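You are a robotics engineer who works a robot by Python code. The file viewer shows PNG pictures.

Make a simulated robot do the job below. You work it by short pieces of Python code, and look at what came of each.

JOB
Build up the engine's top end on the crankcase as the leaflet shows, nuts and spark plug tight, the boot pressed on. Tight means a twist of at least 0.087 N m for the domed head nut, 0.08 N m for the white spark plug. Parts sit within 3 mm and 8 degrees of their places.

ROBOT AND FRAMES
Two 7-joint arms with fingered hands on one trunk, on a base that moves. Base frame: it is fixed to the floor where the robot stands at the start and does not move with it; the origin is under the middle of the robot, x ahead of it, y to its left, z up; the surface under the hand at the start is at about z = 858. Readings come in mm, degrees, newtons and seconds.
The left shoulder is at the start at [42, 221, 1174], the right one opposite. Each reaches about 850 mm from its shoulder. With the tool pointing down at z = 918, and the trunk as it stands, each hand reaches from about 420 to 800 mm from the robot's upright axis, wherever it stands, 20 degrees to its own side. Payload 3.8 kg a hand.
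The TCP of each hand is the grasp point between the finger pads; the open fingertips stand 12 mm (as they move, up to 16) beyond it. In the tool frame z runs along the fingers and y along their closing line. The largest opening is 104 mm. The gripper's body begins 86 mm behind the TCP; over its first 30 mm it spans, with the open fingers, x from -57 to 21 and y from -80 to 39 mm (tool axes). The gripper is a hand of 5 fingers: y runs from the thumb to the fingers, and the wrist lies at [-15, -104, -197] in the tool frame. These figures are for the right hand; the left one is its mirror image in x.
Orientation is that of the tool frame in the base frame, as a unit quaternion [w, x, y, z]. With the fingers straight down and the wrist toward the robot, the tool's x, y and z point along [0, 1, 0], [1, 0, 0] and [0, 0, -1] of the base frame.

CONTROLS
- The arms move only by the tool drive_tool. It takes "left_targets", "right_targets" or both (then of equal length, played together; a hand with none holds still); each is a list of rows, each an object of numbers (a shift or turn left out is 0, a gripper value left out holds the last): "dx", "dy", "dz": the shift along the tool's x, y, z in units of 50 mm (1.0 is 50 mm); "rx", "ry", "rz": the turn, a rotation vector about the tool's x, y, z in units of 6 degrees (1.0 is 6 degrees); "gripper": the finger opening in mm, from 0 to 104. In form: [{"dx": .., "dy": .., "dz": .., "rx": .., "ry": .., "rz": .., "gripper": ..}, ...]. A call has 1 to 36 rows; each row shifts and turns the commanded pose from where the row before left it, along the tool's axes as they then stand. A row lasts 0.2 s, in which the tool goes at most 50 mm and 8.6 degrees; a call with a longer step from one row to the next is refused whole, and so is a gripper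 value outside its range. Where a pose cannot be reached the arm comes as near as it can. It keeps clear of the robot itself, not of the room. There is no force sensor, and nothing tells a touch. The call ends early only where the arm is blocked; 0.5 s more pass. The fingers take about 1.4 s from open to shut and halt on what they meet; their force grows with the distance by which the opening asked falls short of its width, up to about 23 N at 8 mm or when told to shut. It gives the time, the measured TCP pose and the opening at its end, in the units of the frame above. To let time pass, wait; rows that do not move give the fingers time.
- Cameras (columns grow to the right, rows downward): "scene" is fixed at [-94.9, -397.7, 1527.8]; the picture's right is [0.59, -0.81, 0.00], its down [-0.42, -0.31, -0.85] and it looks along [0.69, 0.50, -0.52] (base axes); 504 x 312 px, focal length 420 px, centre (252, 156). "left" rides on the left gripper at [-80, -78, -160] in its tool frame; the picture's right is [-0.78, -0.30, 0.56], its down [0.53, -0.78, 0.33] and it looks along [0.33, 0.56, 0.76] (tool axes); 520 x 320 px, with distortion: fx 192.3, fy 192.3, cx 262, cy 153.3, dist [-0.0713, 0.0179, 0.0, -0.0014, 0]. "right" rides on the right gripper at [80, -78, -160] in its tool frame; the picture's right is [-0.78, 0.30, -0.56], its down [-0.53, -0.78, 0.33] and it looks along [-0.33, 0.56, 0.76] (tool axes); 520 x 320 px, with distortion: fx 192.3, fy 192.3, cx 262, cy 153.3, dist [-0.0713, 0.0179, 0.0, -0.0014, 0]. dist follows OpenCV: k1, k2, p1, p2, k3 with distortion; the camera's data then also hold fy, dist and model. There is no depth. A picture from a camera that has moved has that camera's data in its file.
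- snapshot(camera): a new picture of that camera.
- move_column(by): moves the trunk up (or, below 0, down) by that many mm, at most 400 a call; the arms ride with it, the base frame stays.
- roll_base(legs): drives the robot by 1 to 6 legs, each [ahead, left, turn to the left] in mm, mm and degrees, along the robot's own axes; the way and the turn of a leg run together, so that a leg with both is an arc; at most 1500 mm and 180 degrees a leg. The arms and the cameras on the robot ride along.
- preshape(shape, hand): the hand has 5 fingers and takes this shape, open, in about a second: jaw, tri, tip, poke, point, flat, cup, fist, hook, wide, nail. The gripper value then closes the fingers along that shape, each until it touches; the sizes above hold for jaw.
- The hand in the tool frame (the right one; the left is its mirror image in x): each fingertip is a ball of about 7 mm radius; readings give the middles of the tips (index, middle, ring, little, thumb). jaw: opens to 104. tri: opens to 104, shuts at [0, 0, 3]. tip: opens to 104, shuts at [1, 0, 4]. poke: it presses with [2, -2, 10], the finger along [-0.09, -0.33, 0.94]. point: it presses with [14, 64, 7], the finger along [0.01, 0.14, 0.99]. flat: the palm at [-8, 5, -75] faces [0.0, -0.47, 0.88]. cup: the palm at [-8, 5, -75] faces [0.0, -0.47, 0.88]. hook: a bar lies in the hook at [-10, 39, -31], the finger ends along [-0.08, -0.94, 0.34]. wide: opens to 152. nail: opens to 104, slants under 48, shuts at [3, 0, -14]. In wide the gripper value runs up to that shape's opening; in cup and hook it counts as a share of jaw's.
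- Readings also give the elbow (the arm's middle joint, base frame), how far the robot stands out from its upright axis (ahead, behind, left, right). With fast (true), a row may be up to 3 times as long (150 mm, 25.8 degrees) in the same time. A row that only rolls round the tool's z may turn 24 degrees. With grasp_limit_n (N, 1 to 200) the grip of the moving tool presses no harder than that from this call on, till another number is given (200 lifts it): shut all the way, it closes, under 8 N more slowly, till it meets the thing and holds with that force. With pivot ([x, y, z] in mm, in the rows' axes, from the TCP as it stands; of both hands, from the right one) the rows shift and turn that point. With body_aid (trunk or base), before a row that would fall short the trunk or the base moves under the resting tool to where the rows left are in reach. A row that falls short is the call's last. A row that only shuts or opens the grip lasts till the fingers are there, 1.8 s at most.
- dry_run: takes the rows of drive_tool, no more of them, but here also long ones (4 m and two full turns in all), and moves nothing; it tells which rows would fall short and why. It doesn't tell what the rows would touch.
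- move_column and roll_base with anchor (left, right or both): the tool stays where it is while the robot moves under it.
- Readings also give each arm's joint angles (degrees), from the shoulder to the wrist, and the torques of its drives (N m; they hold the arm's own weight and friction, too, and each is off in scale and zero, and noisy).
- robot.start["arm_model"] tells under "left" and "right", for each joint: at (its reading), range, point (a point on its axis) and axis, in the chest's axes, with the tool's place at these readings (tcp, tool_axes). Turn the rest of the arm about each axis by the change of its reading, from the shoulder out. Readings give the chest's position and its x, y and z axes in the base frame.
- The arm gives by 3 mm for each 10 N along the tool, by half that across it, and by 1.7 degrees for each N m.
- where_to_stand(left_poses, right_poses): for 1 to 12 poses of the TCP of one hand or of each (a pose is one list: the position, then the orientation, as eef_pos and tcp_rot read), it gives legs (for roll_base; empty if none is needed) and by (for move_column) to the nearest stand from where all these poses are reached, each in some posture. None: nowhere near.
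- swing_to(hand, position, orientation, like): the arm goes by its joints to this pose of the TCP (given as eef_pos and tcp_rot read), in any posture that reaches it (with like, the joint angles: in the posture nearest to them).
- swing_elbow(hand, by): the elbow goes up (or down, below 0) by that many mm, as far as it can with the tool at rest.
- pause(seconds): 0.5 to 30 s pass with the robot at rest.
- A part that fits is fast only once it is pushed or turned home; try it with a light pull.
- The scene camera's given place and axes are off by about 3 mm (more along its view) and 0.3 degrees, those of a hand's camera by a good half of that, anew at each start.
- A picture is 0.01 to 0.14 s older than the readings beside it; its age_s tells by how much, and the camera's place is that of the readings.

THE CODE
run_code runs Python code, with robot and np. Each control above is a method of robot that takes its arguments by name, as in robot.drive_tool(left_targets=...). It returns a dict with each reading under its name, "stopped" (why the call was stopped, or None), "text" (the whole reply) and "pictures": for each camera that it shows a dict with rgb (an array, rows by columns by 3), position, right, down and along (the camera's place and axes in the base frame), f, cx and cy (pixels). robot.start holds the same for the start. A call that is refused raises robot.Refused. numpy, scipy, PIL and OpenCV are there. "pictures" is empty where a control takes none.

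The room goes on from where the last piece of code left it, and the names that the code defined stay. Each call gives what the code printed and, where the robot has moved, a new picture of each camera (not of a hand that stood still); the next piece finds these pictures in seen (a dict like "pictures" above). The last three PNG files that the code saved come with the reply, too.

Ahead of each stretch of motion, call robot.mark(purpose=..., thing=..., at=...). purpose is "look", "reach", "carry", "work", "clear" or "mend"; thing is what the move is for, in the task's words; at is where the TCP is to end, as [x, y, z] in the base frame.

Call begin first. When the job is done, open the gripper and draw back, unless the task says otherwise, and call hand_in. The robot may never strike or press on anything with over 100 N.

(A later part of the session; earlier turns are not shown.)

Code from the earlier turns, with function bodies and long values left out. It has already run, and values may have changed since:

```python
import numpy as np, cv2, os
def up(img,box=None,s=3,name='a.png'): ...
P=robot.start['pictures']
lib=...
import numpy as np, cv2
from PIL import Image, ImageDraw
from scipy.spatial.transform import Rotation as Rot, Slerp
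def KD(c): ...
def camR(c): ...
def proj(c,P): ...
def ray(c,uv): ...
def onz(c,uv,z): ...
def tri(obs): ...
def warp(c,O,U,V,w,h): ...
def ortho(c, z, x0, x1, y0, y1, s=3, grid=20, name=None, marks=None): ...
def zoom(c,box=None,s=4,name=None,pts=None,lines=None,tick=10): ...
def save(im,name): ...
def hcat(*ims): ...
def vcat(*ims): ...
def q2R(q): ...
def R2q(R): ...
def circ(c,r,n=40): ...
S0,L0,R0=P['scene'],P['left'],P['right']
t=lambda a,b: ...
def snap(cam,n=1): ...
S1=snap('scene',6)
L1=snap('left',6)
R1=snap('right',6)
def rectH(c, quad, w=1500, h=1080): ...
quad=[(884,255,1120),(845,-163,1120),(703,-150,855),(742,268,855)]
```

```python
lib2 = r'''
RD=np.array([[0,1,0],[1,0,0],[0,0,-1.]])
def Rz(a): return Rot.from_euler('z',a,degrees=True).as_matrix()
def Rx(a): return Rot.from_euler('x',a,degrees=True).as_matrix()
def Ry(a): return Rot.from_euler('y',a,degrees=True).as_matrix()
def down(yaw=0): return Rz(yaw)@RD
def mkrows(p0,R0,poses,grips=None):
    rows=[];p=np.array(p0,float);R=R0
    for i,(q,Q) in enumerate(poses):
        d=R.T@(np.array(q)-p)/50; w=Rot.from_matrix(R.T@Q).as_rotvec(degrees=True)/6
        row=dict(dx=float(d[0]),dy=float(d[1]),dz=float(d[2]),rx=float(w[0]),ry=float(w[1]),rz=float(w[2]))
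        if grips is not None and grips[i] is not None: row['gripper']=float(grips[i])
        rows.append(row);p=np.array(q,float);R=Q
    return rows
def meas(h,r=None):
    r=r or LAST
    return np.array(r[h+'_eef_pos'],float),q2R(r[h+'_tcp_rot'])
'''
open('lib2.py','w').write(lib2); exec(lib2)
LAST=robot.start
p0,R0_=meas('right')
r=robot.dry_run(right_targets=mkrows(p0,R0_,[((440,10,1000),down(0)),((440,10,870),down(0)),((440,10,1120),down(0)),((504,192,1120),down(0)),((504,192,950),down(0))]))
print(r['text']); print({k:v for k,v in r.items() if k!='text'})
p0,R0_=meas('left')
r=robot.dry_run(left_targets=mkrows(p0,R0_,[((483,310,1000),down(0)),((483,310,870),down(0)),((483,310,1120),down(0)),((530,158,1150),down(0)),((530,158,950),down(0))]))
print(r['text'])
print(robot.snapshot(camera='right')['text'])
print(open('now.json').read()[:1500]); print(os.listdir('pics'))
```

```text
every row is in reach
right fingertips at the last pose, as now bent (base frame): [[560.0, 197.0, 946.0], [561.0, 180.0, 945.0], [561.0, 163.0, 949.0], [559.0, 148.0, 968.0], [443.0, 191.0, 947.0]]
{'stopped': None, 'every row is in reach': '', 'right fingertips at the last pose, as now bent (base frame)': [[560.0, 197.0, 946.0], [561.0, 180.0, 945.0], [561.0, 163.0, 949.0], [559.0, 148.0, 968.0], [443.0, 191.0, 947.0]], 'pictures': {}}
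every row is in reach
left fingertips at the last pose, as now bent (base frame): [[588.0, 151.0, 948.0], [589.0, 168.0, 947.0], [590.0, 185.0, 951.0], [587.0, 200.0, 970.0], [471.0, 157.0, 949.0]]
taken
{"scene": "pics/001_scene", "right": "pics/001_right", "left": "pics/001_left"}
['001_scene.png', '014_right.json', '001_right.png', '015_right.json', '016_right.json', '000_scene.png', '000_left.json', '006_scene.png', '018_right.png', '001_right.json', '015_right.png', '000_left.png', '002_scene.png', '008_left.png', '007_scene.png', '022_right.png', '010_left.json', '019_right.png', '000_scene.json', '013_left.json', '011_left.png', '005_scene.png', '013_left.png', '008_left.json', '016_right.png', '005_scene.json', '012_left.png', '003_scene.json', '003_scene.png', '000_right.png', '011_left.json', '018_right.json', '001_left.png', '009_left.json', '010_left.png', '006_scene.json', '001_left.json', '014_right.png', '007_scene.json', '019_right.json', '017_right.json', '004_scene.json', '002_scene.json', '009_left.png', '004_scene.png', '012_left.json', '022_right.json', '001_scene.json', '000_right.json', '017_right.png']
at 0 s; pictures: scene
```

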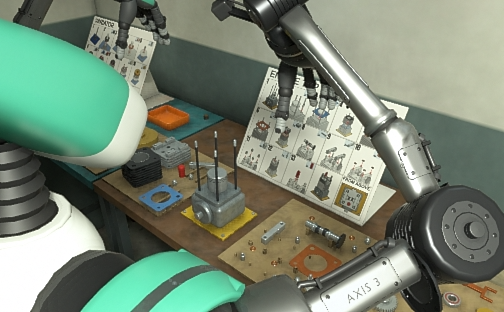

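```python
lib3 = r'''
def spline(p0,R0,wps,v=38,w=7.0,blend=35,ease=True,nmin=1):
    """wps: list of (pos,R or None). returns list of poses, corner-rounded, eased."""
    Ps=[np.array(p0,float)];Rs=[R0]
    for p,R in wps:
        Ps.append(np.array(p,float));Rs.append(Rs[-1] if R is None else R)
    # dense path in a time-like parameter
    T=[0.]
    for i in range(1,len(Ps)):
        d=np.linalg.norm(Ps[i]-Ps[i-1])/v; a=np.degrees(Rot.from_matrix(Rs[i-1].T@Rs[i]).magnitude())/w
        T.append(T[-1]+max(d,a,1e-3))
    T=np.array(T);Ps=np.array(Ps)
    sl=Slerp(T,Rot.from_matrix(np.array(Rs)))
    def pos(t):
        for i in range(1,len(Ps)-1):
            L0=np.linalg.norm(Ps[i]-Ps[i-1]);L1=np.linalg.norm(Ps[i+1]-Ps[i])
            if L0<1e-6 or L1<1e-6 or blend<=0: continue
            b=min(blend,L0*.45,L1*.45)
            ta=T[i]-(T[i]-T[i-1])*b/L0; tb=T[i]+(T[i+1]-T[i])*b/L1
            if ta<t<tb:
                s=(t-ta)/(tb-ta);A=Ps[i]+(Ps[i-1]-Ps[i])*b/L0;B=Ps[i]+(Ps[i+1]-Ps[i])*b/L1
                return (1-s)**2*A+2*s*(1-s)*Ps[i]+s*s*B
        return np.array([np.interp(t,T,Ps[:,k]) for k in range(3)])
    tot=T[-1]
    if ease and tot>1.5:
        n=max(int(np.ceil(tot+1.2)),nmin)
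        sp=np.ones(n);sp[0]=.5;sp[-1]=.35
        if n>3: sp[-2]=.8
    else:
        n=max(int(np.ceil(tot-1e-6)),nmin,1);sp=np.ones(n)
    ts=np.cumsum(sp)/sp.sum()*tot; ts[-1]=tot
    return [(pos(t),sl(min(t,tot)).as_matrix()) for t in ts]
CMD={}
LOG=[]
def upd(r):
    global LAST
    LAST=r;LOG.append({k:v for k,v in r.items() if k not in('pictures',)})
    return r
def status(hs=('left','right'),tips=False):
    for h in hs:
        p,R=meas(h);e=Rot.from_matrix(R@CMD[h][1].T).as_rotvec(degrees=True)
        print(h,'pos',p,'err',p-CMD[h][0],'rot err',e,'grip',LAST[h+'_gripper_width'],LAST[h+'_shape'],'q',np.round(LAST[h+'_joint angles']))
        if tips: print('   tips',LAST[h+'_fingertips'])
    print('t',LAST['time_s'],'stopped',LAST['stopped'])
def play(paths,grips=None,dry=False,quiet=False,**kw):
    """paths: {hand:[(p,R)]}; grips: {hand:[g or None]}"""
    grips=grips or {}
    n=max(len(v) for v in paths.values())
    rows={}
    for h,ps in paths.items():
        ps=list(ps)+[ps[-1]]*(n-len(ps));g=grips.get(h)
        if g is not None and np.isscalar(g): g=[g]
        if g is not None: g=list(g)+[None]*(n-len(g))
        rows[h]=mkrows(*CMD[h],ps,g);paths[h]=ps
    if dry:
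        for a in range(0,1):
            print(robot.dry_run(**{h+'_targets':rows[h][:36] for h in rows})['text'])
        return
    for a in range(0,n,36):
        r=upd(robot.drive_tool(**{h+'_targets':rows[h][a:a+36] for h in rows},**kw))
        for h in rows: CMD[h]=paths[h][min(a+36,n)-1]
        if r['stopped']:
            print('STOPPED',r['stopped']);print(r['text'][:600]);break
    if not quiet: status(tuple(paths))
    return r
def path(h,wps,**k): return spline(*CMD[h],wps,**k)
def go(h,wps,grip=None,dry=False,quiet=False,kw={},**k):
    return play({h:path(h,wps,**k)},{h:grip} if grip is not None else None,dry=dry,quiet=quiet,**kw)
def grip(h,g,limit=None,quiet=False):
    kw={} if limit is None else dict(grasp_limit_n=limit)
    return play({h:[CMD[h]]},{h:[g]},quiet=quiet,**kw)
def shape(h,s):
    r=upd(robot.preshape(shape=s,hand=h));status((h,),True);return r
def mark(purpose,thing,at): robot.mark(purpose=purpose,thing=thing,at=[float(round(a,1)) for a in at])
IM={}
def shot(key,cam,n=4):
    ims=[]
    for i in range(n):
        r=robot.snapshot(camera=cam); c=r['pictures'][cam]; ims.append(c['rgb'].astype(np.float32))
    c=dict(c); c['rgb']=np.clip(np.mean(ims,0)+.5,0,255).astype(np.uint8); c['cam']=cam
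    if cam!='scene':
        c['tcp'],c['R']=meas(cam);c['cmd']=CMD[cam];c['tips']=np.array(LAST[cam+'_fingertips'])
    IM[key]=c
    return c
'''
open('lib3.py','w').write(lib3); exec(lib3)
for h in('left','right'): CMD[h]=(meas(h)[0],down(0))
for k,c in(('S0',S1),('L0',L1),('R0',R1)):
    c['cam']={'S':'scene','L':'left','R':'right'}[k[0]]
    if k[0]!='S': c['tcp'],c['R']=meas(c['cam']);c['cmd']=CMD[c['cam']];c['tips']=np.array(LAST[c['cam']+'_fingertips'])
    IM[k]=c
mark('reach','first dowel sleeve',(450,0,960))
shape('right','tip')
play({'right':path('right',[((450,0,960),down(0))]),'left':path('left',[((490,320,1060),down(0))])},{'right':[40]})
status(tips=True)
shot('R1','right');shot('L1','left');shot('S1','scene')
zoom(IM['R1'],s=3,name='a.png',tick=20);zoom(IM['L1'],s=3,name='b.png',tick=20);zoom(IM['S1'],s=3,name='c.png',tick=20)
```

```text
right pos [ 461.   -91.  1229.5] err [-0.1  0.   0.1] rot err [0.16 0.   0.  ] grip 103.1 tip q [ 105.   34.  -54.  107. -109.  113. -118.]
   tips [[0.5, 57.0, 3.9], [-8.9, -4.6, -42.5], [-25.3, -7.2, -52.4], [-37.1, -9.1, -56.4], [0.1, -59.2, 2.7]]
t 0.9 stopped None
right pos [448.2  -0.8 959.3] err [-1.8 -0.8 -0.7] rot err [0.16 0.   0.  ] grip 40.8 tip q [  91.   30.  -88.  119. -132.   91.  -92.]
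left pos [ 489.   321.8 1059.8] err [-1.   1.8 -0.2] rot err [0.16 0.16 0.  ] grip 103.9 jaw q [ 77.  80. -54. 118.  72. -76.  37.]
t 3.2 stopped None
left pos [ 489.   321.8 1059.8] err [-1.   1.8 -0.2] rot err [0.16 0.16 0.  ] grip 103.9 jaw q [ 77.  80. -54. 118.  72. -76.  37.]
   tips [[-6.3, 58.2, 3.2], [11.3, 58.6, 3.9], [27.9, 59.6, 0.6], [42.8, 57.6, -19.3], [0.2, -58.8, 2.5]]
right pos [448.2  -0.8 959.3] err [-1.8 -0.8 -0.7] rot err [0.16 0.   0.  ] grip 40.8 tip q [  91.   30.  -88.  119. -132.   91.  -92.]
   tips [[0.9, 27.4, 4.1], [-7.9, -4.2, -46.9], [-25.4, -7.4, -54.5], [-36.3, -7.4, -61.9], [0.2, -28.1, 2.6]]
t 3.2 stopped None
at 3 s; pictures: scene, right, left, a.png, b.png, c.png
```

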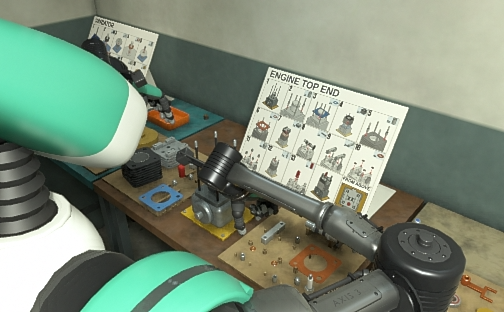

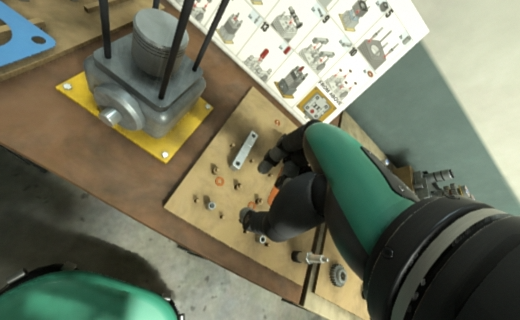

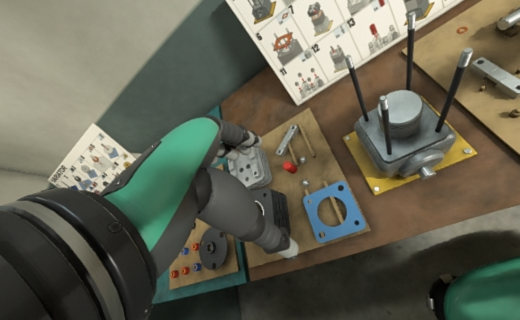

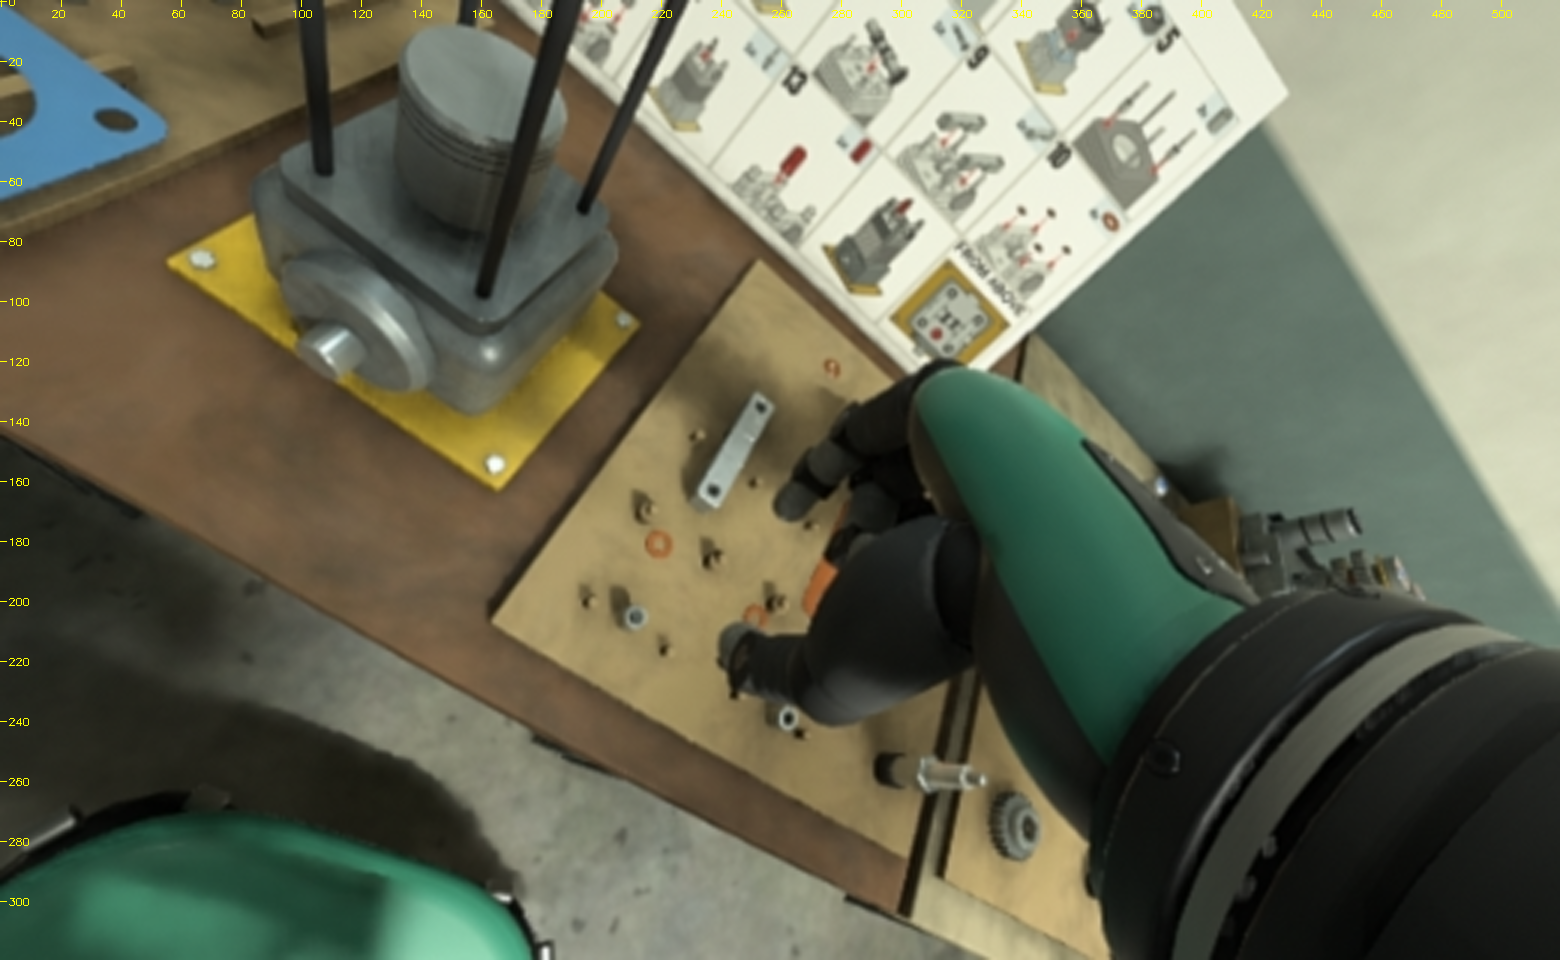

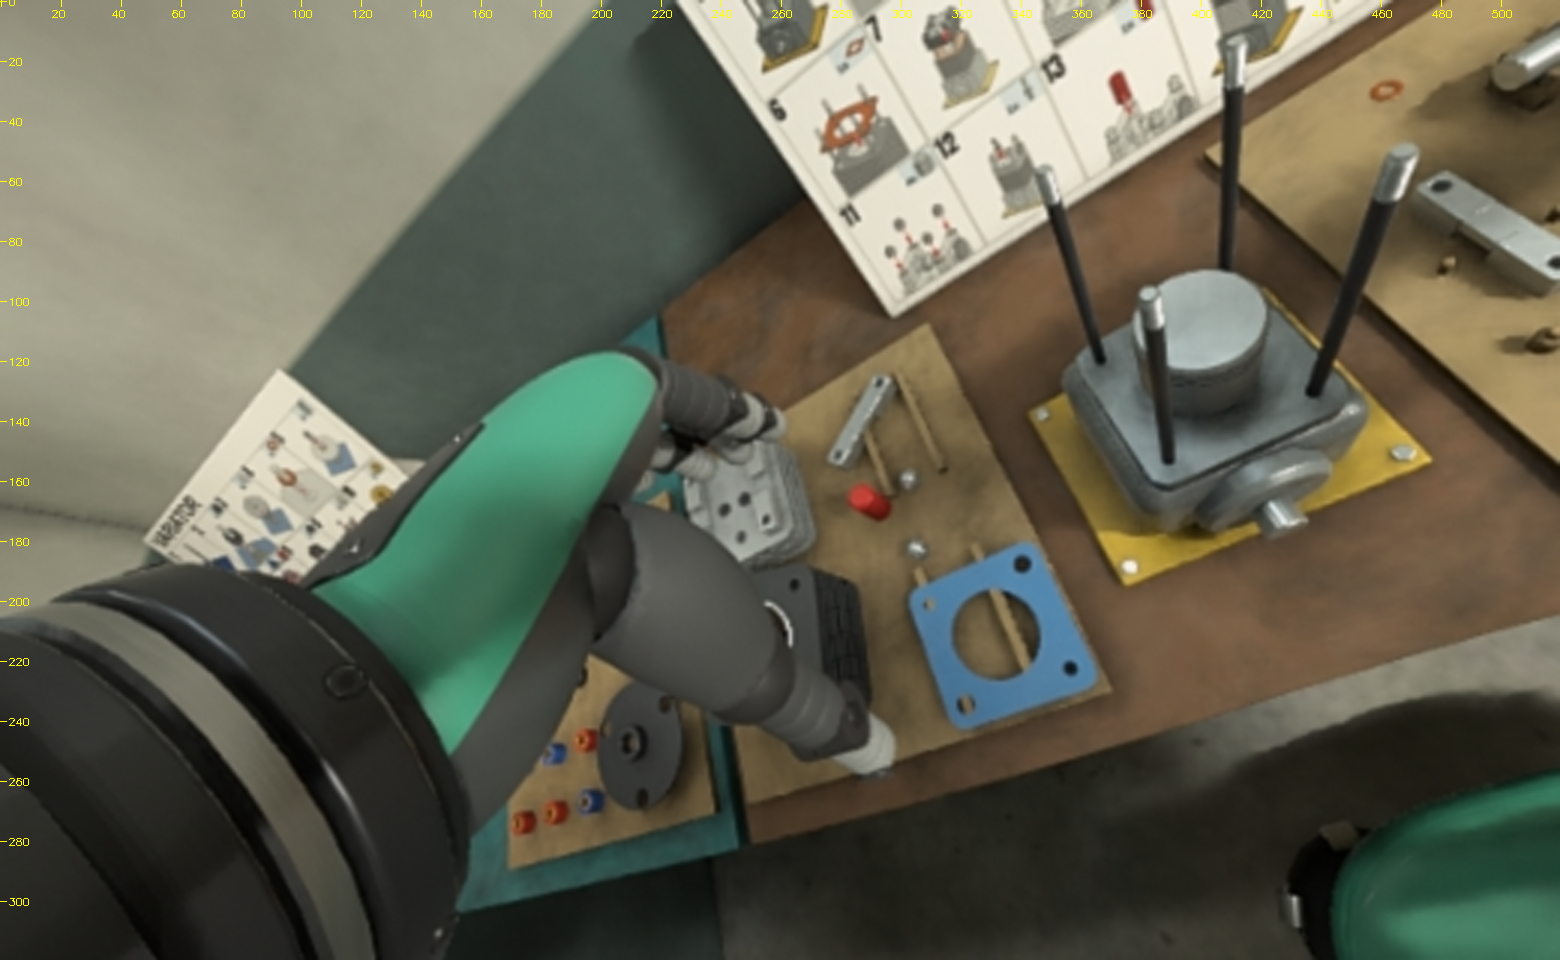

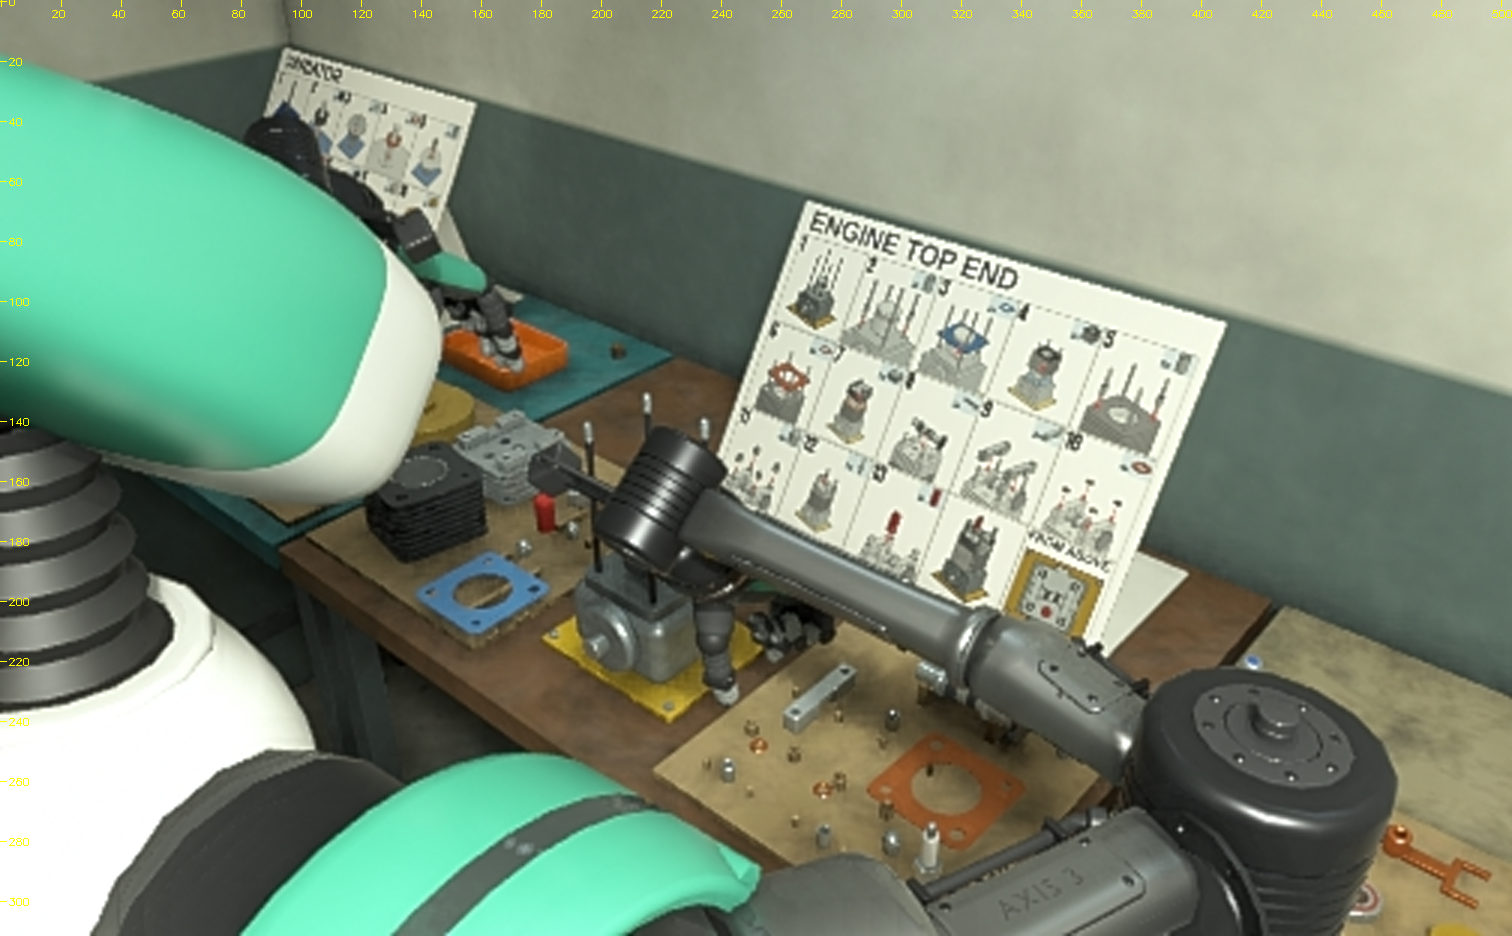

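```python
lib4 = r'''
from scipy.optimize import least_squares
CAL={k:np.zeros(6) for k in('left','right','scene')}   # translation (mm) and rotation (deg) in the camera's own axes
def cc(c,cal=None,ex=None):
    if isinstance(c,str): c=IM[c]
    d=(cal or CAL)[c['cam']]
    R=camR(c);o=dict(c)
    p=np.array(c['position'],float)+R@d[:3];R=R@Rot.from_rotvec(d[3:],degrees=True).as_matrix()
    e=c.get('ex') if ex is None else ex
    if e is not None:
        Q=Rot.from_rotvec(e[3:],degrees=True).as_matrix();t=c['tcp']
        p=t+Q@(p-t)+e[:3];R=Q@R
    o['position']=p;o['right'],o['down'],o['along']=R.T
    return o
def gray(im): return im.astype(np.float32)@np.array([.4,.4,.2],np.float32)
def inview(c,p,m=6):
    X=(np.array(p)-c['position'])@camR(c)
    if X[2]<20 or np.hypot(X[0],X[1])/X[2]>2.0: return False
    u=proj(c,p);h,w=c['rgb'].shape[:2]
    return m<u[0]<w-m and m<u[1]<h-m
def patch(c,p,U,V,half,res):
    n=int(2*half/res)+1
    return warp(c,np.array(p)-half*(U+V),U*res,V*res,n,n).astype(np.float32)
def match(cref,c,p,U,V,half=14,srch=12,res=0.7):
    a=patch(cref,p,U,V,half,res);b=patch(c,p,U,V,half+srch,res)
    a=cv2.GaussianBlur(a,(0,0),1.2);b=cv2.GaussianBlur(b,(0,0),1.2)
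    m=cv2.matchTemplate(b,a,cv2.TM_CCOEFF_NORMED)
    j,i=np.unravel_index(m.argmax(),m.shape)
    if not(0<i<m.shape[1]-1 and 0<j<m.shape[0]-1): return None,0,0
    H=np.array([[m[j,i-1]-2*m[j,i]+m[j,i+1],(m[j+1,i+1]+m[j-1,i-1]-m[j+1,i-1]-m[j-1,i+1])/4],[0,m[j-1,i]-2*m[j,i]+m[j+1,i]]]);H[1,0]=H[0,1]
    g=np.array([m[j,i+1]-m[j,i-1],m[j+1,i]-m[j-1,i]])/2
    ev=np.linalg.eigvalsh(-H)
    if ev[0]<=1e-6: return None,0,0
    d=-np.linalg.solve(H,g)
    if np.abs(d).max()>1.5: return None,0,0
    du=(i+d[0])*res-srch;dv=(j+d[1])*res-srch
    return np.array(p)+du*U+dv*V,float(m[j,i]),float(ev[0]/ev[1])
EX=np.array([1.,0,0]);EY=np.array([0,1.,0]);EZ=np.array([0,0,1.])
'''
open('lib4.py','w').write(lib4); exec(lib4)
for k in('R0','R1','L0','L1'):
    c=IM[k];print(k,c['R'].T@(c['position']-c['tcp']), Rot.from_matrix(c['R'].T@camR(c)).as_rotvec(degrees=True))
save(hcat(ortho(cc('R1'),858,390,700,-210,250,s=1.7,grid=50),ortho(cc('R0'),858,390,700,-210,250,s=1.7,grid=50)),'a.png')
save(hcat(ortho(cc('L1'),858,390,750,50,500,s=1.7,grid=50),ortho(cc('L0'),858,390,750,50,500,s=1.7,grid=50)),'b.png')
save(hcat(zoom(IM['R1'],(180,110,340,280),s=5),zoom(IM['S1'],(215,205,345,300),s=6)),'c.png')
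```

```text
R0 [  81.65  -76.8  -158.17] [-38.84  38.47 143.43]
R1 [  81.55  -75.9  -157.97] [-38.78  38.37 143.5 ]
L0 [ -79.65  -76.95 -160.81] [ -38.44  -38.78 -143.63]
L1 [ -80.84  -77.26 -161.01] [ -38.45  -38.89 -143.66]
at 3 s; pictures: a.png, b.png, c.png
```

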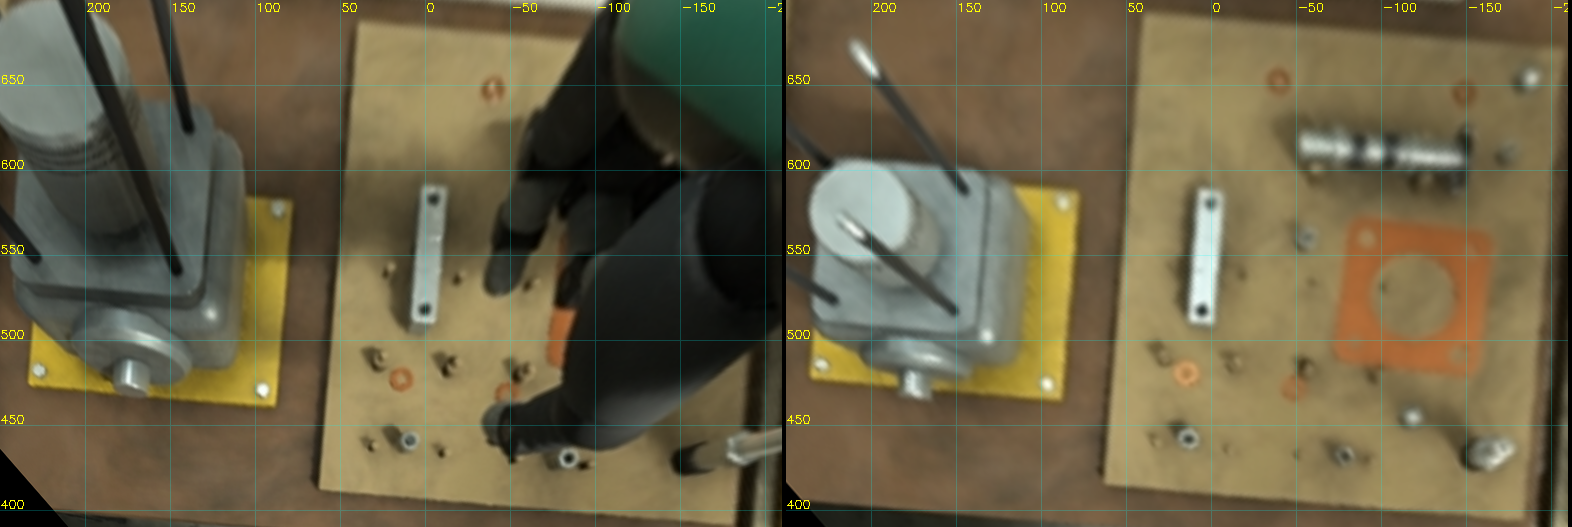

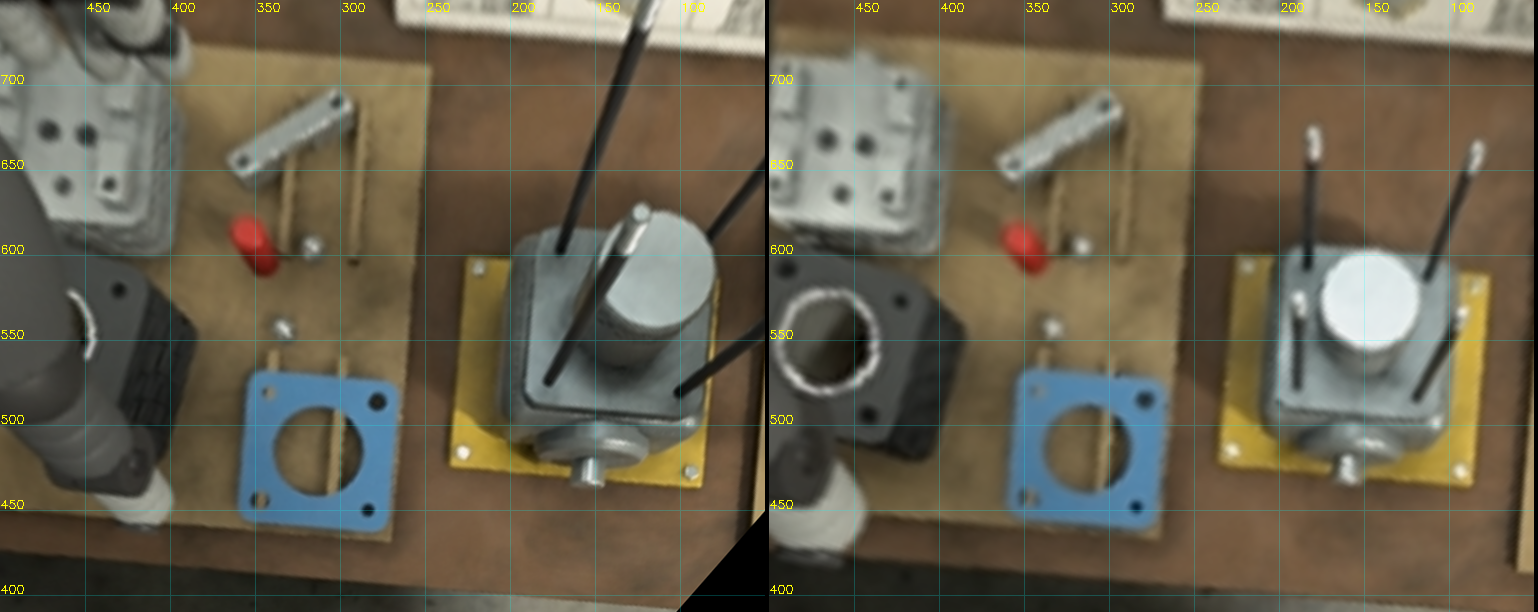

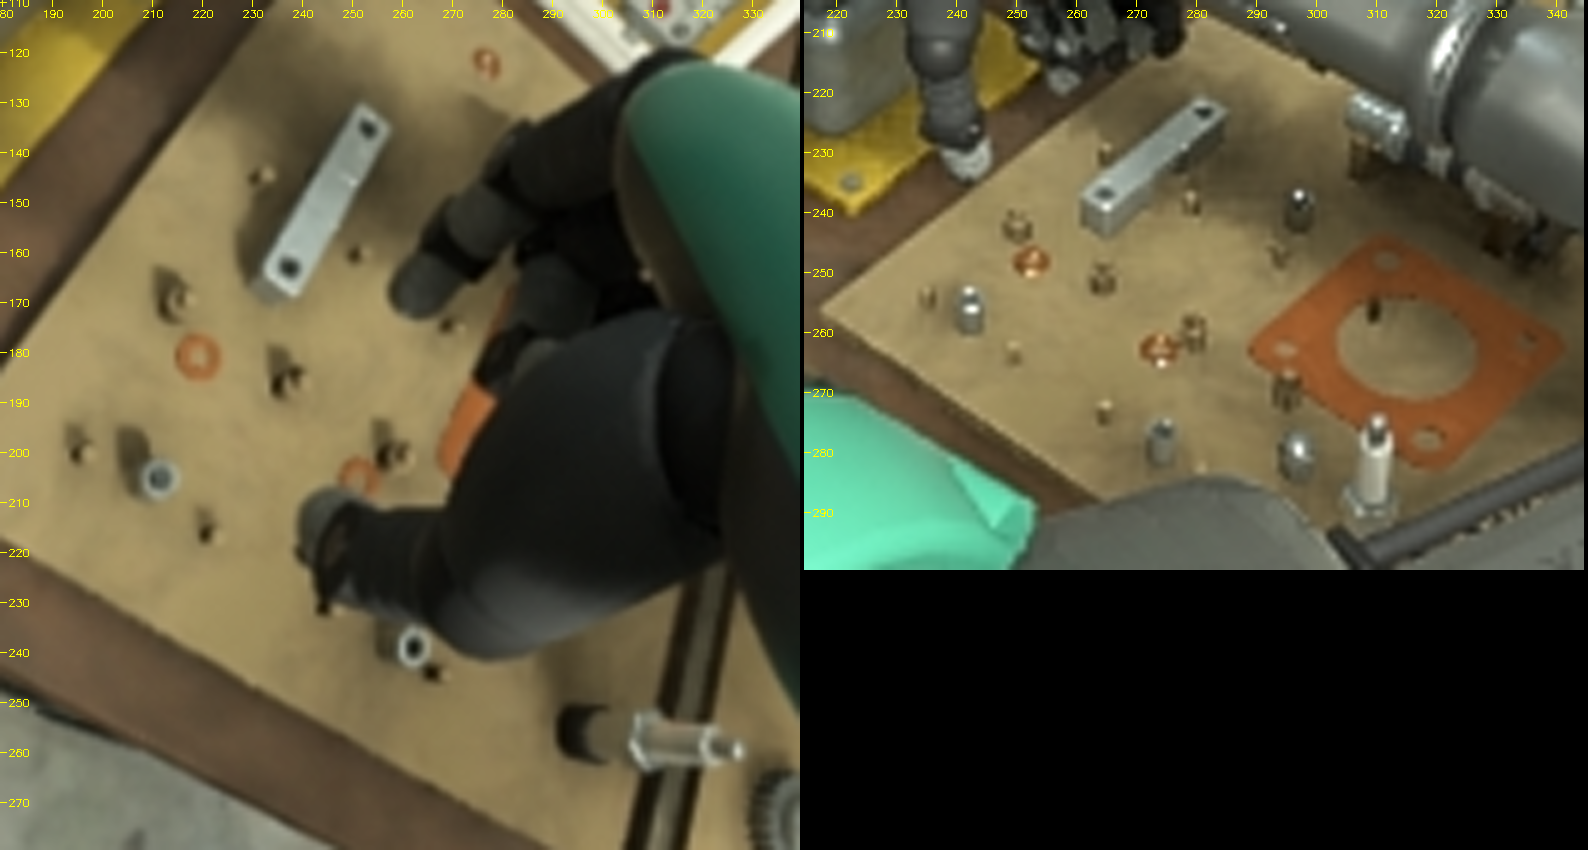

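```python
lib5 = r'''
FE={}   # name -> dict(p,U,V,half,ref,obs{img:uv})
def addf(n,p,U=EX,V=EY,half=12,ref=None): FE[n]=dict(p=np.array(p,float),U=U,V=V,half=half,ref=ref,obs={},auto=True)
def manual(n,obs):
    f=FE.setdefault(n,dict(p=None,obs={},auto=False));f['obs'].update({k:np.array(v,float) for k,v in obs.items()})
    if f['p'] is None: f['p']=tri([(cc(k),v) for k,v in f['obs'].items()])[0]
def observe(keys,srch=8,thr=0.8,cond=0.12,names=None):
    C={k:cc(k) for k in keys};cnt={k:0 for k in keys}
    for n,f in FE.items():
        if not f['auto'] or (names and n not in names): continue
        if f['ref'] is None: continue
        cr=cc(f['ref']);f['obs'][f['ref']]=proj(cr,f['p'])
        for k in keys:
            if k==f['ref']: continue
            f['obs'].pop(k,None)
            if not all(inview(C[k],f['p']+f['half']*(a*f['U']+b*f['V']),1) for a in(-1,1) for b in(-1,1)): continue
            q,s,cd=match(cr,C[k],f['p'],f['U'],f['V'],f['half'],srch)
            if q is not None and s>thr and cd>cond: f['obs'][k]=proj(C[k],q);cnt[k]+=1
    return cnt
from scipy.sparse import lil_matrix
PRI={'left':(2,.2),'right':(2,.2),'scene':(4,.3)}
TOOLOBS=[]  # (image key, point in the tool frame, uv, sigma px)
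def BA(sp=0.3,sr=0.05,sig=0.25,verbose=True,keys=None):
    fs=[n for n,f in FE.items() if len([k for k in f['obs'] if keys is None or k in keys])>=2]
    ks=sorted({k for n in fs for k in FE[n]['obs'] if keys is None or k in keys}|{o[0] for o in TOOLOBS});hk=[k for k in ks if IM[k]['cam']!='scene']
    cams=['left','right','scene']
    x0=np.concatenate([CAL[c] for c in cams]+[IM[k].get('ex',np.zeros(6)) for k in hk]+[FE[n]['p'] for n in fs])
    o1=18;o2=18+6*len(hk)
    idx={k:[i for i,n in enumerate(fs) if k in FE[n]['obs']] for k in ks}
    uv={k:np.array([FE[fs[i]]['obs'][k] for i in idx[k]]).reshape(-1,2) for k in ks}
    def rob(e):
        return e/np.sqrt(np.sqrt(1+(np.linalg.norm(e,axis=-1,keepdims=True)/2)**2))
    def res(x,raw=False):
        cal={c:x[6*i:6*i+6] for i,c in enumerate(cams)};Pn=x[o2:].reshape(-1,3);out=[];rw={}
        for k in ks:
            ex=x[o1+6*hk.index(k):][:6] if k in hk else None
            e=proj(cc(k,cal,ex),Pn[idx[k]])-uv[k];rw[k]=e;out.append(rob(e/sig).ravel())
        if raw: return rw
        for c in cams: out+= [cal[c][:3]/PRI[c][0],cal[c][3:]/PRI[c][1]]
        out.append((x[o1:o2].reshape(-1,6)/np.array([sp]*3+[sr]*3)).ravel())
        for k,pt,u,s in TOOLOBS:
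            c=IM[k];out.append((proj(cc(k,cal,np.zeros(6)),toolpt(c,pt))-u)/s)
        return np.concatenate(out)
    m=len(res(x0));S=lil_matrix((m,len(x0)),dtype=int);r=0
    for k in ks:
        ci=cams.index(IM[k]['cam'])
        for i in idx[k]:
            S[r:r+2,6*ci:6*ci+6]=1;S[r:r+2,o2+3*i:o2+3*i+3]=1
            if k in hk: j=o1+6*hk.index(k);S[r:r+2,j:j+6]=1
            r+=2
    for j in range(o2): S[r,j]=1;r+=1
    S[r:,:18]=1
    from scipy.optimize._numdiff import approx_derivative,group_columns
    S=S.tocsr();G=group_columns(S);x=x0.copy()
    for it in range(12):
        J=approx_derivative(res,x,method='2-point',abs_step=1e-4,sparsity=(S,G));f=res(x)
        H=(J.T@J).toarray();dx=-np.linalg.solve(H+1e-6*np.eye(len(x)),J.T@f);x=x+dx
        if np.abs(dx).max()<5e-3: break
    sd=np.sqrt(np.diag(np.linalg.inv(H+1e-6*np.eye(len(x)))))
    for i,c in enumerate(cams): CAL[c]=x[6*i:6*i+6].copy()
    for i,k in enumerate(hk): IM[k]['ex']=x[o1+6*i:][:6].copy()
    for i,n in enumerate(fs): FE[n]['p']=x[o2+3*i:][:3].copy();FE[n]['sd']=sd[o2+3*i:][:3]
    rw=res(x,True)
    if verbose:
        for i,c in enumerate(cams): print(c,CAL[c],'+-',sd[6*i:6*i+6])
        for k in ks: print(k,len(rw[k]),'med px %.2f'%np.median(np.linalg.norm(rw[k],axis=1)) if len(rw[k]) else '',IM[k].get('ex',''))
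    return rw
'''
open('lib5.py','w').write(lib5); exec(lib5)
# leaflet grid
BLp=np.array([742,268,855.]);BRp=np.array([703,-150,855.]);TLp=np.array([884,255,1120.])
Ul=(BRp-BLp)/np.linalg.norm(BRp-BLp);Vl=TLp-BLp;Vl-=Ul*(Vl@Ul);Vl/=np.linalg.norm(Vl)
for i,a in enumerate(np.arange(25,410,30)):
    for j,b in enumerate(np.arange(25,295,30)):
        p=BLp+a*Ul+b*Vl
        ref='L0' if inview(cc('L0'),p,12) else 'R0'
        if patch(cc(ref),p,Ul,Vl,16,1).std()>14: addf('lf%d_%d'%(i,j),p,Ul,Vl,16,ref)
for n,p,ref,hf in [('w1',(480,14,857),'R1',11),('w2',(648,-39,857),'R0',12),('w3',(644,-148,857),'R0',12),('w4',(472,-49,857),'R0',10),
   ('trNL',(413,62,857),'R1',14),('trFL',(687,40,857),'R1',14),('ltFR',(712,247,857),'L1',14),('ltNR',(432,271,857),'L1',10),
   ('yNL',(478,231,858),'L1',14),('yNR',(466,91,858),'R1',14),('yFR',(580,82,858),'R1',12),('yFL',(596,222,858),'L1',10),
   ('og1',(560,-90,858),'R0',16),('og2',(496,-82,858),'R0',16),('og3',(552,-153,858),'R0',16),('og4',(490,-145,858),'R0',16),
   ('bg1',(510,280,870),'L1',14),('bg2',(449,285,870),'L1',14),('bg3',(455,346,870),'L1',14),('bg4',(516,341,870),'L1',14),
   ('cap1a',(576,0,872),'R1',9),('cap1b',(513,5,872),'R1',9)]:
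    addf(n,p,half=hf,ref=ref)
print(observe(['S0','S1','L0','L1','R0','R1'],srch=16))
rw=BA()
print(observe(['S0','S1','L0','L1','R0','R1'],srch=6))
rw=BA()
for n,f in FE.items():
    if n[:2]!='lf': print(n,f['p'],list(f['obs']))
```

```text
{'S0': 93, 'S1': 109, 'L0': 21, 'L1': 32, 'R0': 96, 'R1': 47}
left [ 1.13  1.95  1.64 -0.24  0.14 -0.04] +- [1.46 1.46 1.38 0.11 0.11 0.12]
right [ 2.26  0.23 -2.51 -0.32 -0.06 -0.25] +- [1.41 1.42 1.37 0.12 0.08 0.1 ]
scene [ 3.23 -1.51  6.9  -0.05  0.09  0.01] +- [2.42 2.37 1.81 0.12 0.13 0.12]
L0 121 med px 0.05 [-0.17  0.09  0.15 -0.01  0.01  0.04]
L1 40 med px 0.05 [ 0.15 -0.07 -0.2   0.01 -0.   -0.03]
R0 110 med px 0.05 [-0.22 -0.23 -0.07 -0.    0.04 -0.03]
R1 54 med px 0.05 [ 0.2   0.21  0.14 -0.01 -0.02  0.03]
S0 93 med px 0.75 
S1 109 med px 0.74 
{'S0': 93, 'S1': 110, 'L0': 21, 'L1': 32, 'R0': 97, 'R1': 48}
left [ 1.42  2.01  1.86 -0.23  0.12 -0.03] +- [1.45 1.45 1.38 0.1  0.1  0.12]
right [ 2.08  0.42 -2.19 -0.3  -0.07 -0.24] +- [1.4  1.41 1.36 0.11 0.08 0.1 ]
scene [ 2.73 -4.35  5.84 -0.15  0.17 -0.13] +- [2.16 2.15 1.72 0.11 0.12 0.11]
L0 121 med px 0.05 [-0.18  0.05  0.13 -0.01  0.01  0.03]
L1 40 med px 0.05 [ 0.16 -0.04 -0.19  0.01 -0.   -0.03]
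R0 111 med px 0.06 [-0.24 -0.25 -0.08 -0.01  0.04 -0.03]
R1 55 med px 0.05 [ 0.22  0.23  0.14 -0.   -0.02  0.03]
S0 93 med px 0.04 
S1 110 med px 0.04 
w1 [479.23  11.65 855.68] ['R1', 'L0']
w2 [644.38 -41.78 855.8 ] ['R0', 'L0', 'L1', 'R1']
w3 [ 641.07 -151.82  854.76] ['R0', 'L0']
w4 [469.34 -52.05 855.98] ['R0', 'L0']
trNL [411.25  60.6  856.48] ['R1', 'S0', 'S1', 'L0', 'R0']
trFL [687.86  38.4  855.63] ['R1', 'S0', 'L0', 'R0']
ltFR [708.61 247.3  853.78] ['L1', 'S0', 'L0', 'R0']
ltNR [429.85 271.68 850.38] ['L1', 'L0']
yNL [475.58 231.83 854.65] ['L1', 'S0', 'S1', 'L0', 'R0', 'R1']
yNR [465.21  88.45 852.07] ['R1', 'S0', 'S1', 'L0', 'L1', 'R0']
yFR [581.93  79.84 853.72] ['R1', 'S0', 'L0', 'R0']
yFL [593.11 222.52 854.99] ['L1', 'L0']
og1 [556.77 -93.17 856.08] ['R0', 'S0', 'S1', 'L0']
og2 [491.45 -85.48 856.19] ['R0', 'L0']
og3 [ 548.66 -157.27  856.68] ['R0', 'S1', 'L0']
og4 [ 490. -145.  858.] ['R0']
bg1 [508.18 280.82 864.15] ['L1', 'S0', 'S1', 'L0', 'R0', 'R1']
bg2 [447.17 285.46 865.07] ['L1', 'S0', 'S1', 'L0']
bg3 [453.29 346.67 865.3 ] ['L1', 'S0', 'S1', 'L0']
bg4 [514.12 341.99 865.03] ['L1', 'S0', 'S1', 'L0']
cap1a [576.32  -2.54 870.81] ['R1', 'S0', 'S1', 'L0', 'R0']
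cap1b [513.     2.88 871.31] ['R1', 'S0', 'S1', 'L0', 'R0']
at 3 s; pictures: none, as the robot has not moved
```

```python
lib6 = r'''
def side(c,xy,z0,z1,hw=15,s=8,r=None,label='',zs=(),draw=True):
    """picture resampled on the upright plane through xy that faces the camera"""
    if isinstance(c,str): label=label or c;c=cc(c)
    a=np.array([xy[0],xy[1],0.])-np.array([c['position'][0],c['position'][1],0]);a/=np.linalg.norm(a)
    U=np.cross(a,EZ)
    im=warp(c,np.array([xy[0],xy[1],z1])-hw*U,U/s,-EZ/s,int(2*hw*s)+1,int((z1-z0)*s)+1).copy()
    if not draw: return im,U
    h,w=im.shape[:2];ov=im.copy()
    for y in range(0,h,12): cv2.line(ov,(int(hw*s),y),(int(hw*s),y+4),(255,0,255),1)
    for rr in np.atleast_1d(r if r is not None else []):
        for sg in(-1,1):
            for y in range(0,h,12): cv2.line(ov,(int(round((hw+sg*rr)*s)),y),(int(round((hw+sg*rr)*s)),y+4),(0,255,0),1)
    st=5 if s>=5 else 10
    for z in np.arange(np.ceil(z0/st)*st,z1,st):
        y=int(round((z1-z)*s));cv2.line(ov,(0,y),(6,y),(255,255,0),1);cv2.putText(ov,'%d'%z,(8,y+4),0,0.35,(255,255,0),1)
    for z in zs:
        y=int(round((z1-z)*s));cv2.line(ov,(0,y),(w,y),(0,255,255),1)
    cv2.putText(ov,label+' U=%.2f,%.2f'%(U[0],U[1]),(2,h-5),0,0.38,(0,255,255),1)
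    return ov
def edges(c,xy,z0,z1,r,tol=2.5,s=10):
    """offset of an upright rod's middle along U, from its two edges"""
    im,U=side(c,xy,z0,z1,hw=r+tol+3,s=s,draw=False)
    g=np.gradient(cv2.GaussianBlur(im.astype(np.float32),(0,0),2),axis=1);g=np.linalg.norm(g,axis=2);g=np.median(g,axis=0)
    u=np.arange(len(g))/s-(r+tol+3)
    best=(-1,0,0)
    for rr in np.arange(r-.6,r+.61,.05):
        o=np.arange(-tol,tol,.02);sc=np.sqrt(np.interp(o-rr,u,g)*np.interp(o+rr,u,g));i=sc.argmax()
        if sc[i]>best[0]: best=(sc[i],o[i],rr)
    return U[:2],best[1],best[2],best[0]
def rod(keys,xy,z0,z1,r,tol=2.5,verbose=True):
    A=[];b=[];E=[]
    for k in keys:
        U,o,rr,sc=edges(k,xy,z0,z1,r,tol);c=cc(k);w=c['f']/np.linalg.norm(c['position']-np.array([xy[0],xy[1],(z0+z1)/2]))
        A.append(U*w);b.append(o*w);E.append((k,U,o,rr))
    d=np.linalg.lstsq(np.array(A),np.array(b),rcond=None)[0]
    if verbose: print('rod',np.array(xy[:2])+d,[(k,round(o-U@d,2),round(rr,2)) for k,U,o,rr in E])
    return np.array(xy[:2])+d
MOUNT={}
def toolframe(c):
    """tool pose from the camera's data (finer than the rounded readings)"""
    t,Q=MOUNT[c['cam']];R=camR(c)@Q.T
    return np.array(c['position'],float)-R@t,R
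def toolpt(c,pt):
    p,R=toolframe(c);return p+R@np.array(pt,float)
def ball(c,p,r):
    a=p-c['position'];a/=np.linalg.norm(a);u=np.cross(a,EZ);u/=np.linalg.norm(u);v=np.cross(a,u)
    t=np.linspace(0,2*np.pi,30)[:,None];return p+r*(np.cos(t)*u+np.sin(t)*v)
def remount():
    for h in('left','right'):
        ks=[c for c in IM.values() if c['cam']==h]
        ts=np.array([c['R'].T@(c['position']-c['tcp']) for c in ks])
        Q=Rot.from_matrix(np.array([c['R'].T@camR(c) for c in ks])).mean().as_matrix()
        MOUNT[h]=(ts.mean(0),Q)
'''
open('lib6.py','w').write(lib6); exec(lib6); remount()
ST=dict(NL=(504,192),FL=(565,186),FR=(559,124),NR=(498,130))
for n in ST:
    for it in range(2): ST[n]=rod(['S0','L0','L1','R0'],ST[n],1015,1045,3,tol=3.5 if it==0 else 1.5,verbose=it)
    rod(['S0','L0','L1','R0','R1'],ST[n],960,990,3,tol=1.5)
save(hcat(*[side(k,ST['NR'],915,1085,hw=20,s=5,r=3) for k in('S0','L0','L1','R0','R1')]),'a.png')
save(hcat(*[side(k,(437,6),845,885,hw=14,s=10,r=5) for k in('S0','L0','R0','R1')]),'b.png')
ims=[]
for k in('R0','R1','L1'):
    c=cc(k);T=[toolpt(IM[k],t) for t in IM[k]['tips']]
    ims.append(zoom(c,(215,125,305,270),s=6,pts=T,lines=[ball(c,t,7) for t in T]))
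save(hcat(*ims),'c.png')
```

```text
rod [502.11 190.39] [('S0', np.float64(-0.04), np.float64(2.55)), ('L0', np.float64(0.11), np.float64(2.7)), ('L1', np.float64(-0.02), np.float64(2.7)), ('R0', np.float64(-0.01), np.float64(2.8))]
rod [502.38 190.62] [('S0', np.float64(-0.03), np.float64(2.8)), ('L0', np.float64(-0.11), np.float64(2.55)), ('L1', np.float64(-0.01), np.float64(2.45)), ('R0', np.float64(-0.32), np.float64(2.4)), ('R1', np.float64(0.1), np.float64(2.8))]
rod [563.96 185.37] [('S0', np.float64(-0.16), np.float64(2.5)), ('L0', np.float64(-0.3), np.float64(2.4)), ('L1', np.float64(0.08), np.float64(2.7)), ('R0', np.float64(0.25), np.float64(2.9))]
rod [562.74 186.02] [('S0', np.float64(-0.01), np.float64(3.6)), ('L0', np.float64(0.2), np.float64(2.4)), ('L1', np.float64(0.09), np.float64(2.5)), ('R0', np.float64(0.93), np.float64(3.0)), ('R1', np.float64(-0.35), np.float64(2.4))]
rod [558.73 123.36] [('S0', np.float64(-0.1), np.float64(2.8)), ('L0', np.float64(-0.05), np.float64(2.65)), ('L1', np.float64(0.01), np.float64(2.7)), ('R0', np.float64(0.1), np.float64(2.9))]
rod [558.68 123.4 ] [('S0', np.float64(-0.57), np.float64(3.15)), ('L0', np.float64(-0.32), np.float64(2.55)), ('L1', np.float64(-0.14), np.float64(2.45)), ('R0', np.float64(-0.39), np.float64(2.95)), ('R1', np.float64(0.35), np.float64(2.8))]
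rod [496.92 128.45] [('S0', np.float64(0.1), np.float64(3.1)), ('L0', np.float64(0.03), np.float64(2.65)), ('L1', np.float64(-0.01), np.float64(2.6)), ('R0', np.float64(-0.1), np.float64(2.8))]
rod [496.8  128.32] [('S0', np.float64(-0.28), np.float64(2.45)), ('L0', np.float64(-0.08), np.float64(2.6)), ('L1', np.float64(0.02), np.float64(2.7)), ('R0', np.float64(0.21), np.float64(2.9)), ('R1', np.float64(0.02), np.float64(2.6))]
at 3 s; pictures: a.png, b.png, c.png
```

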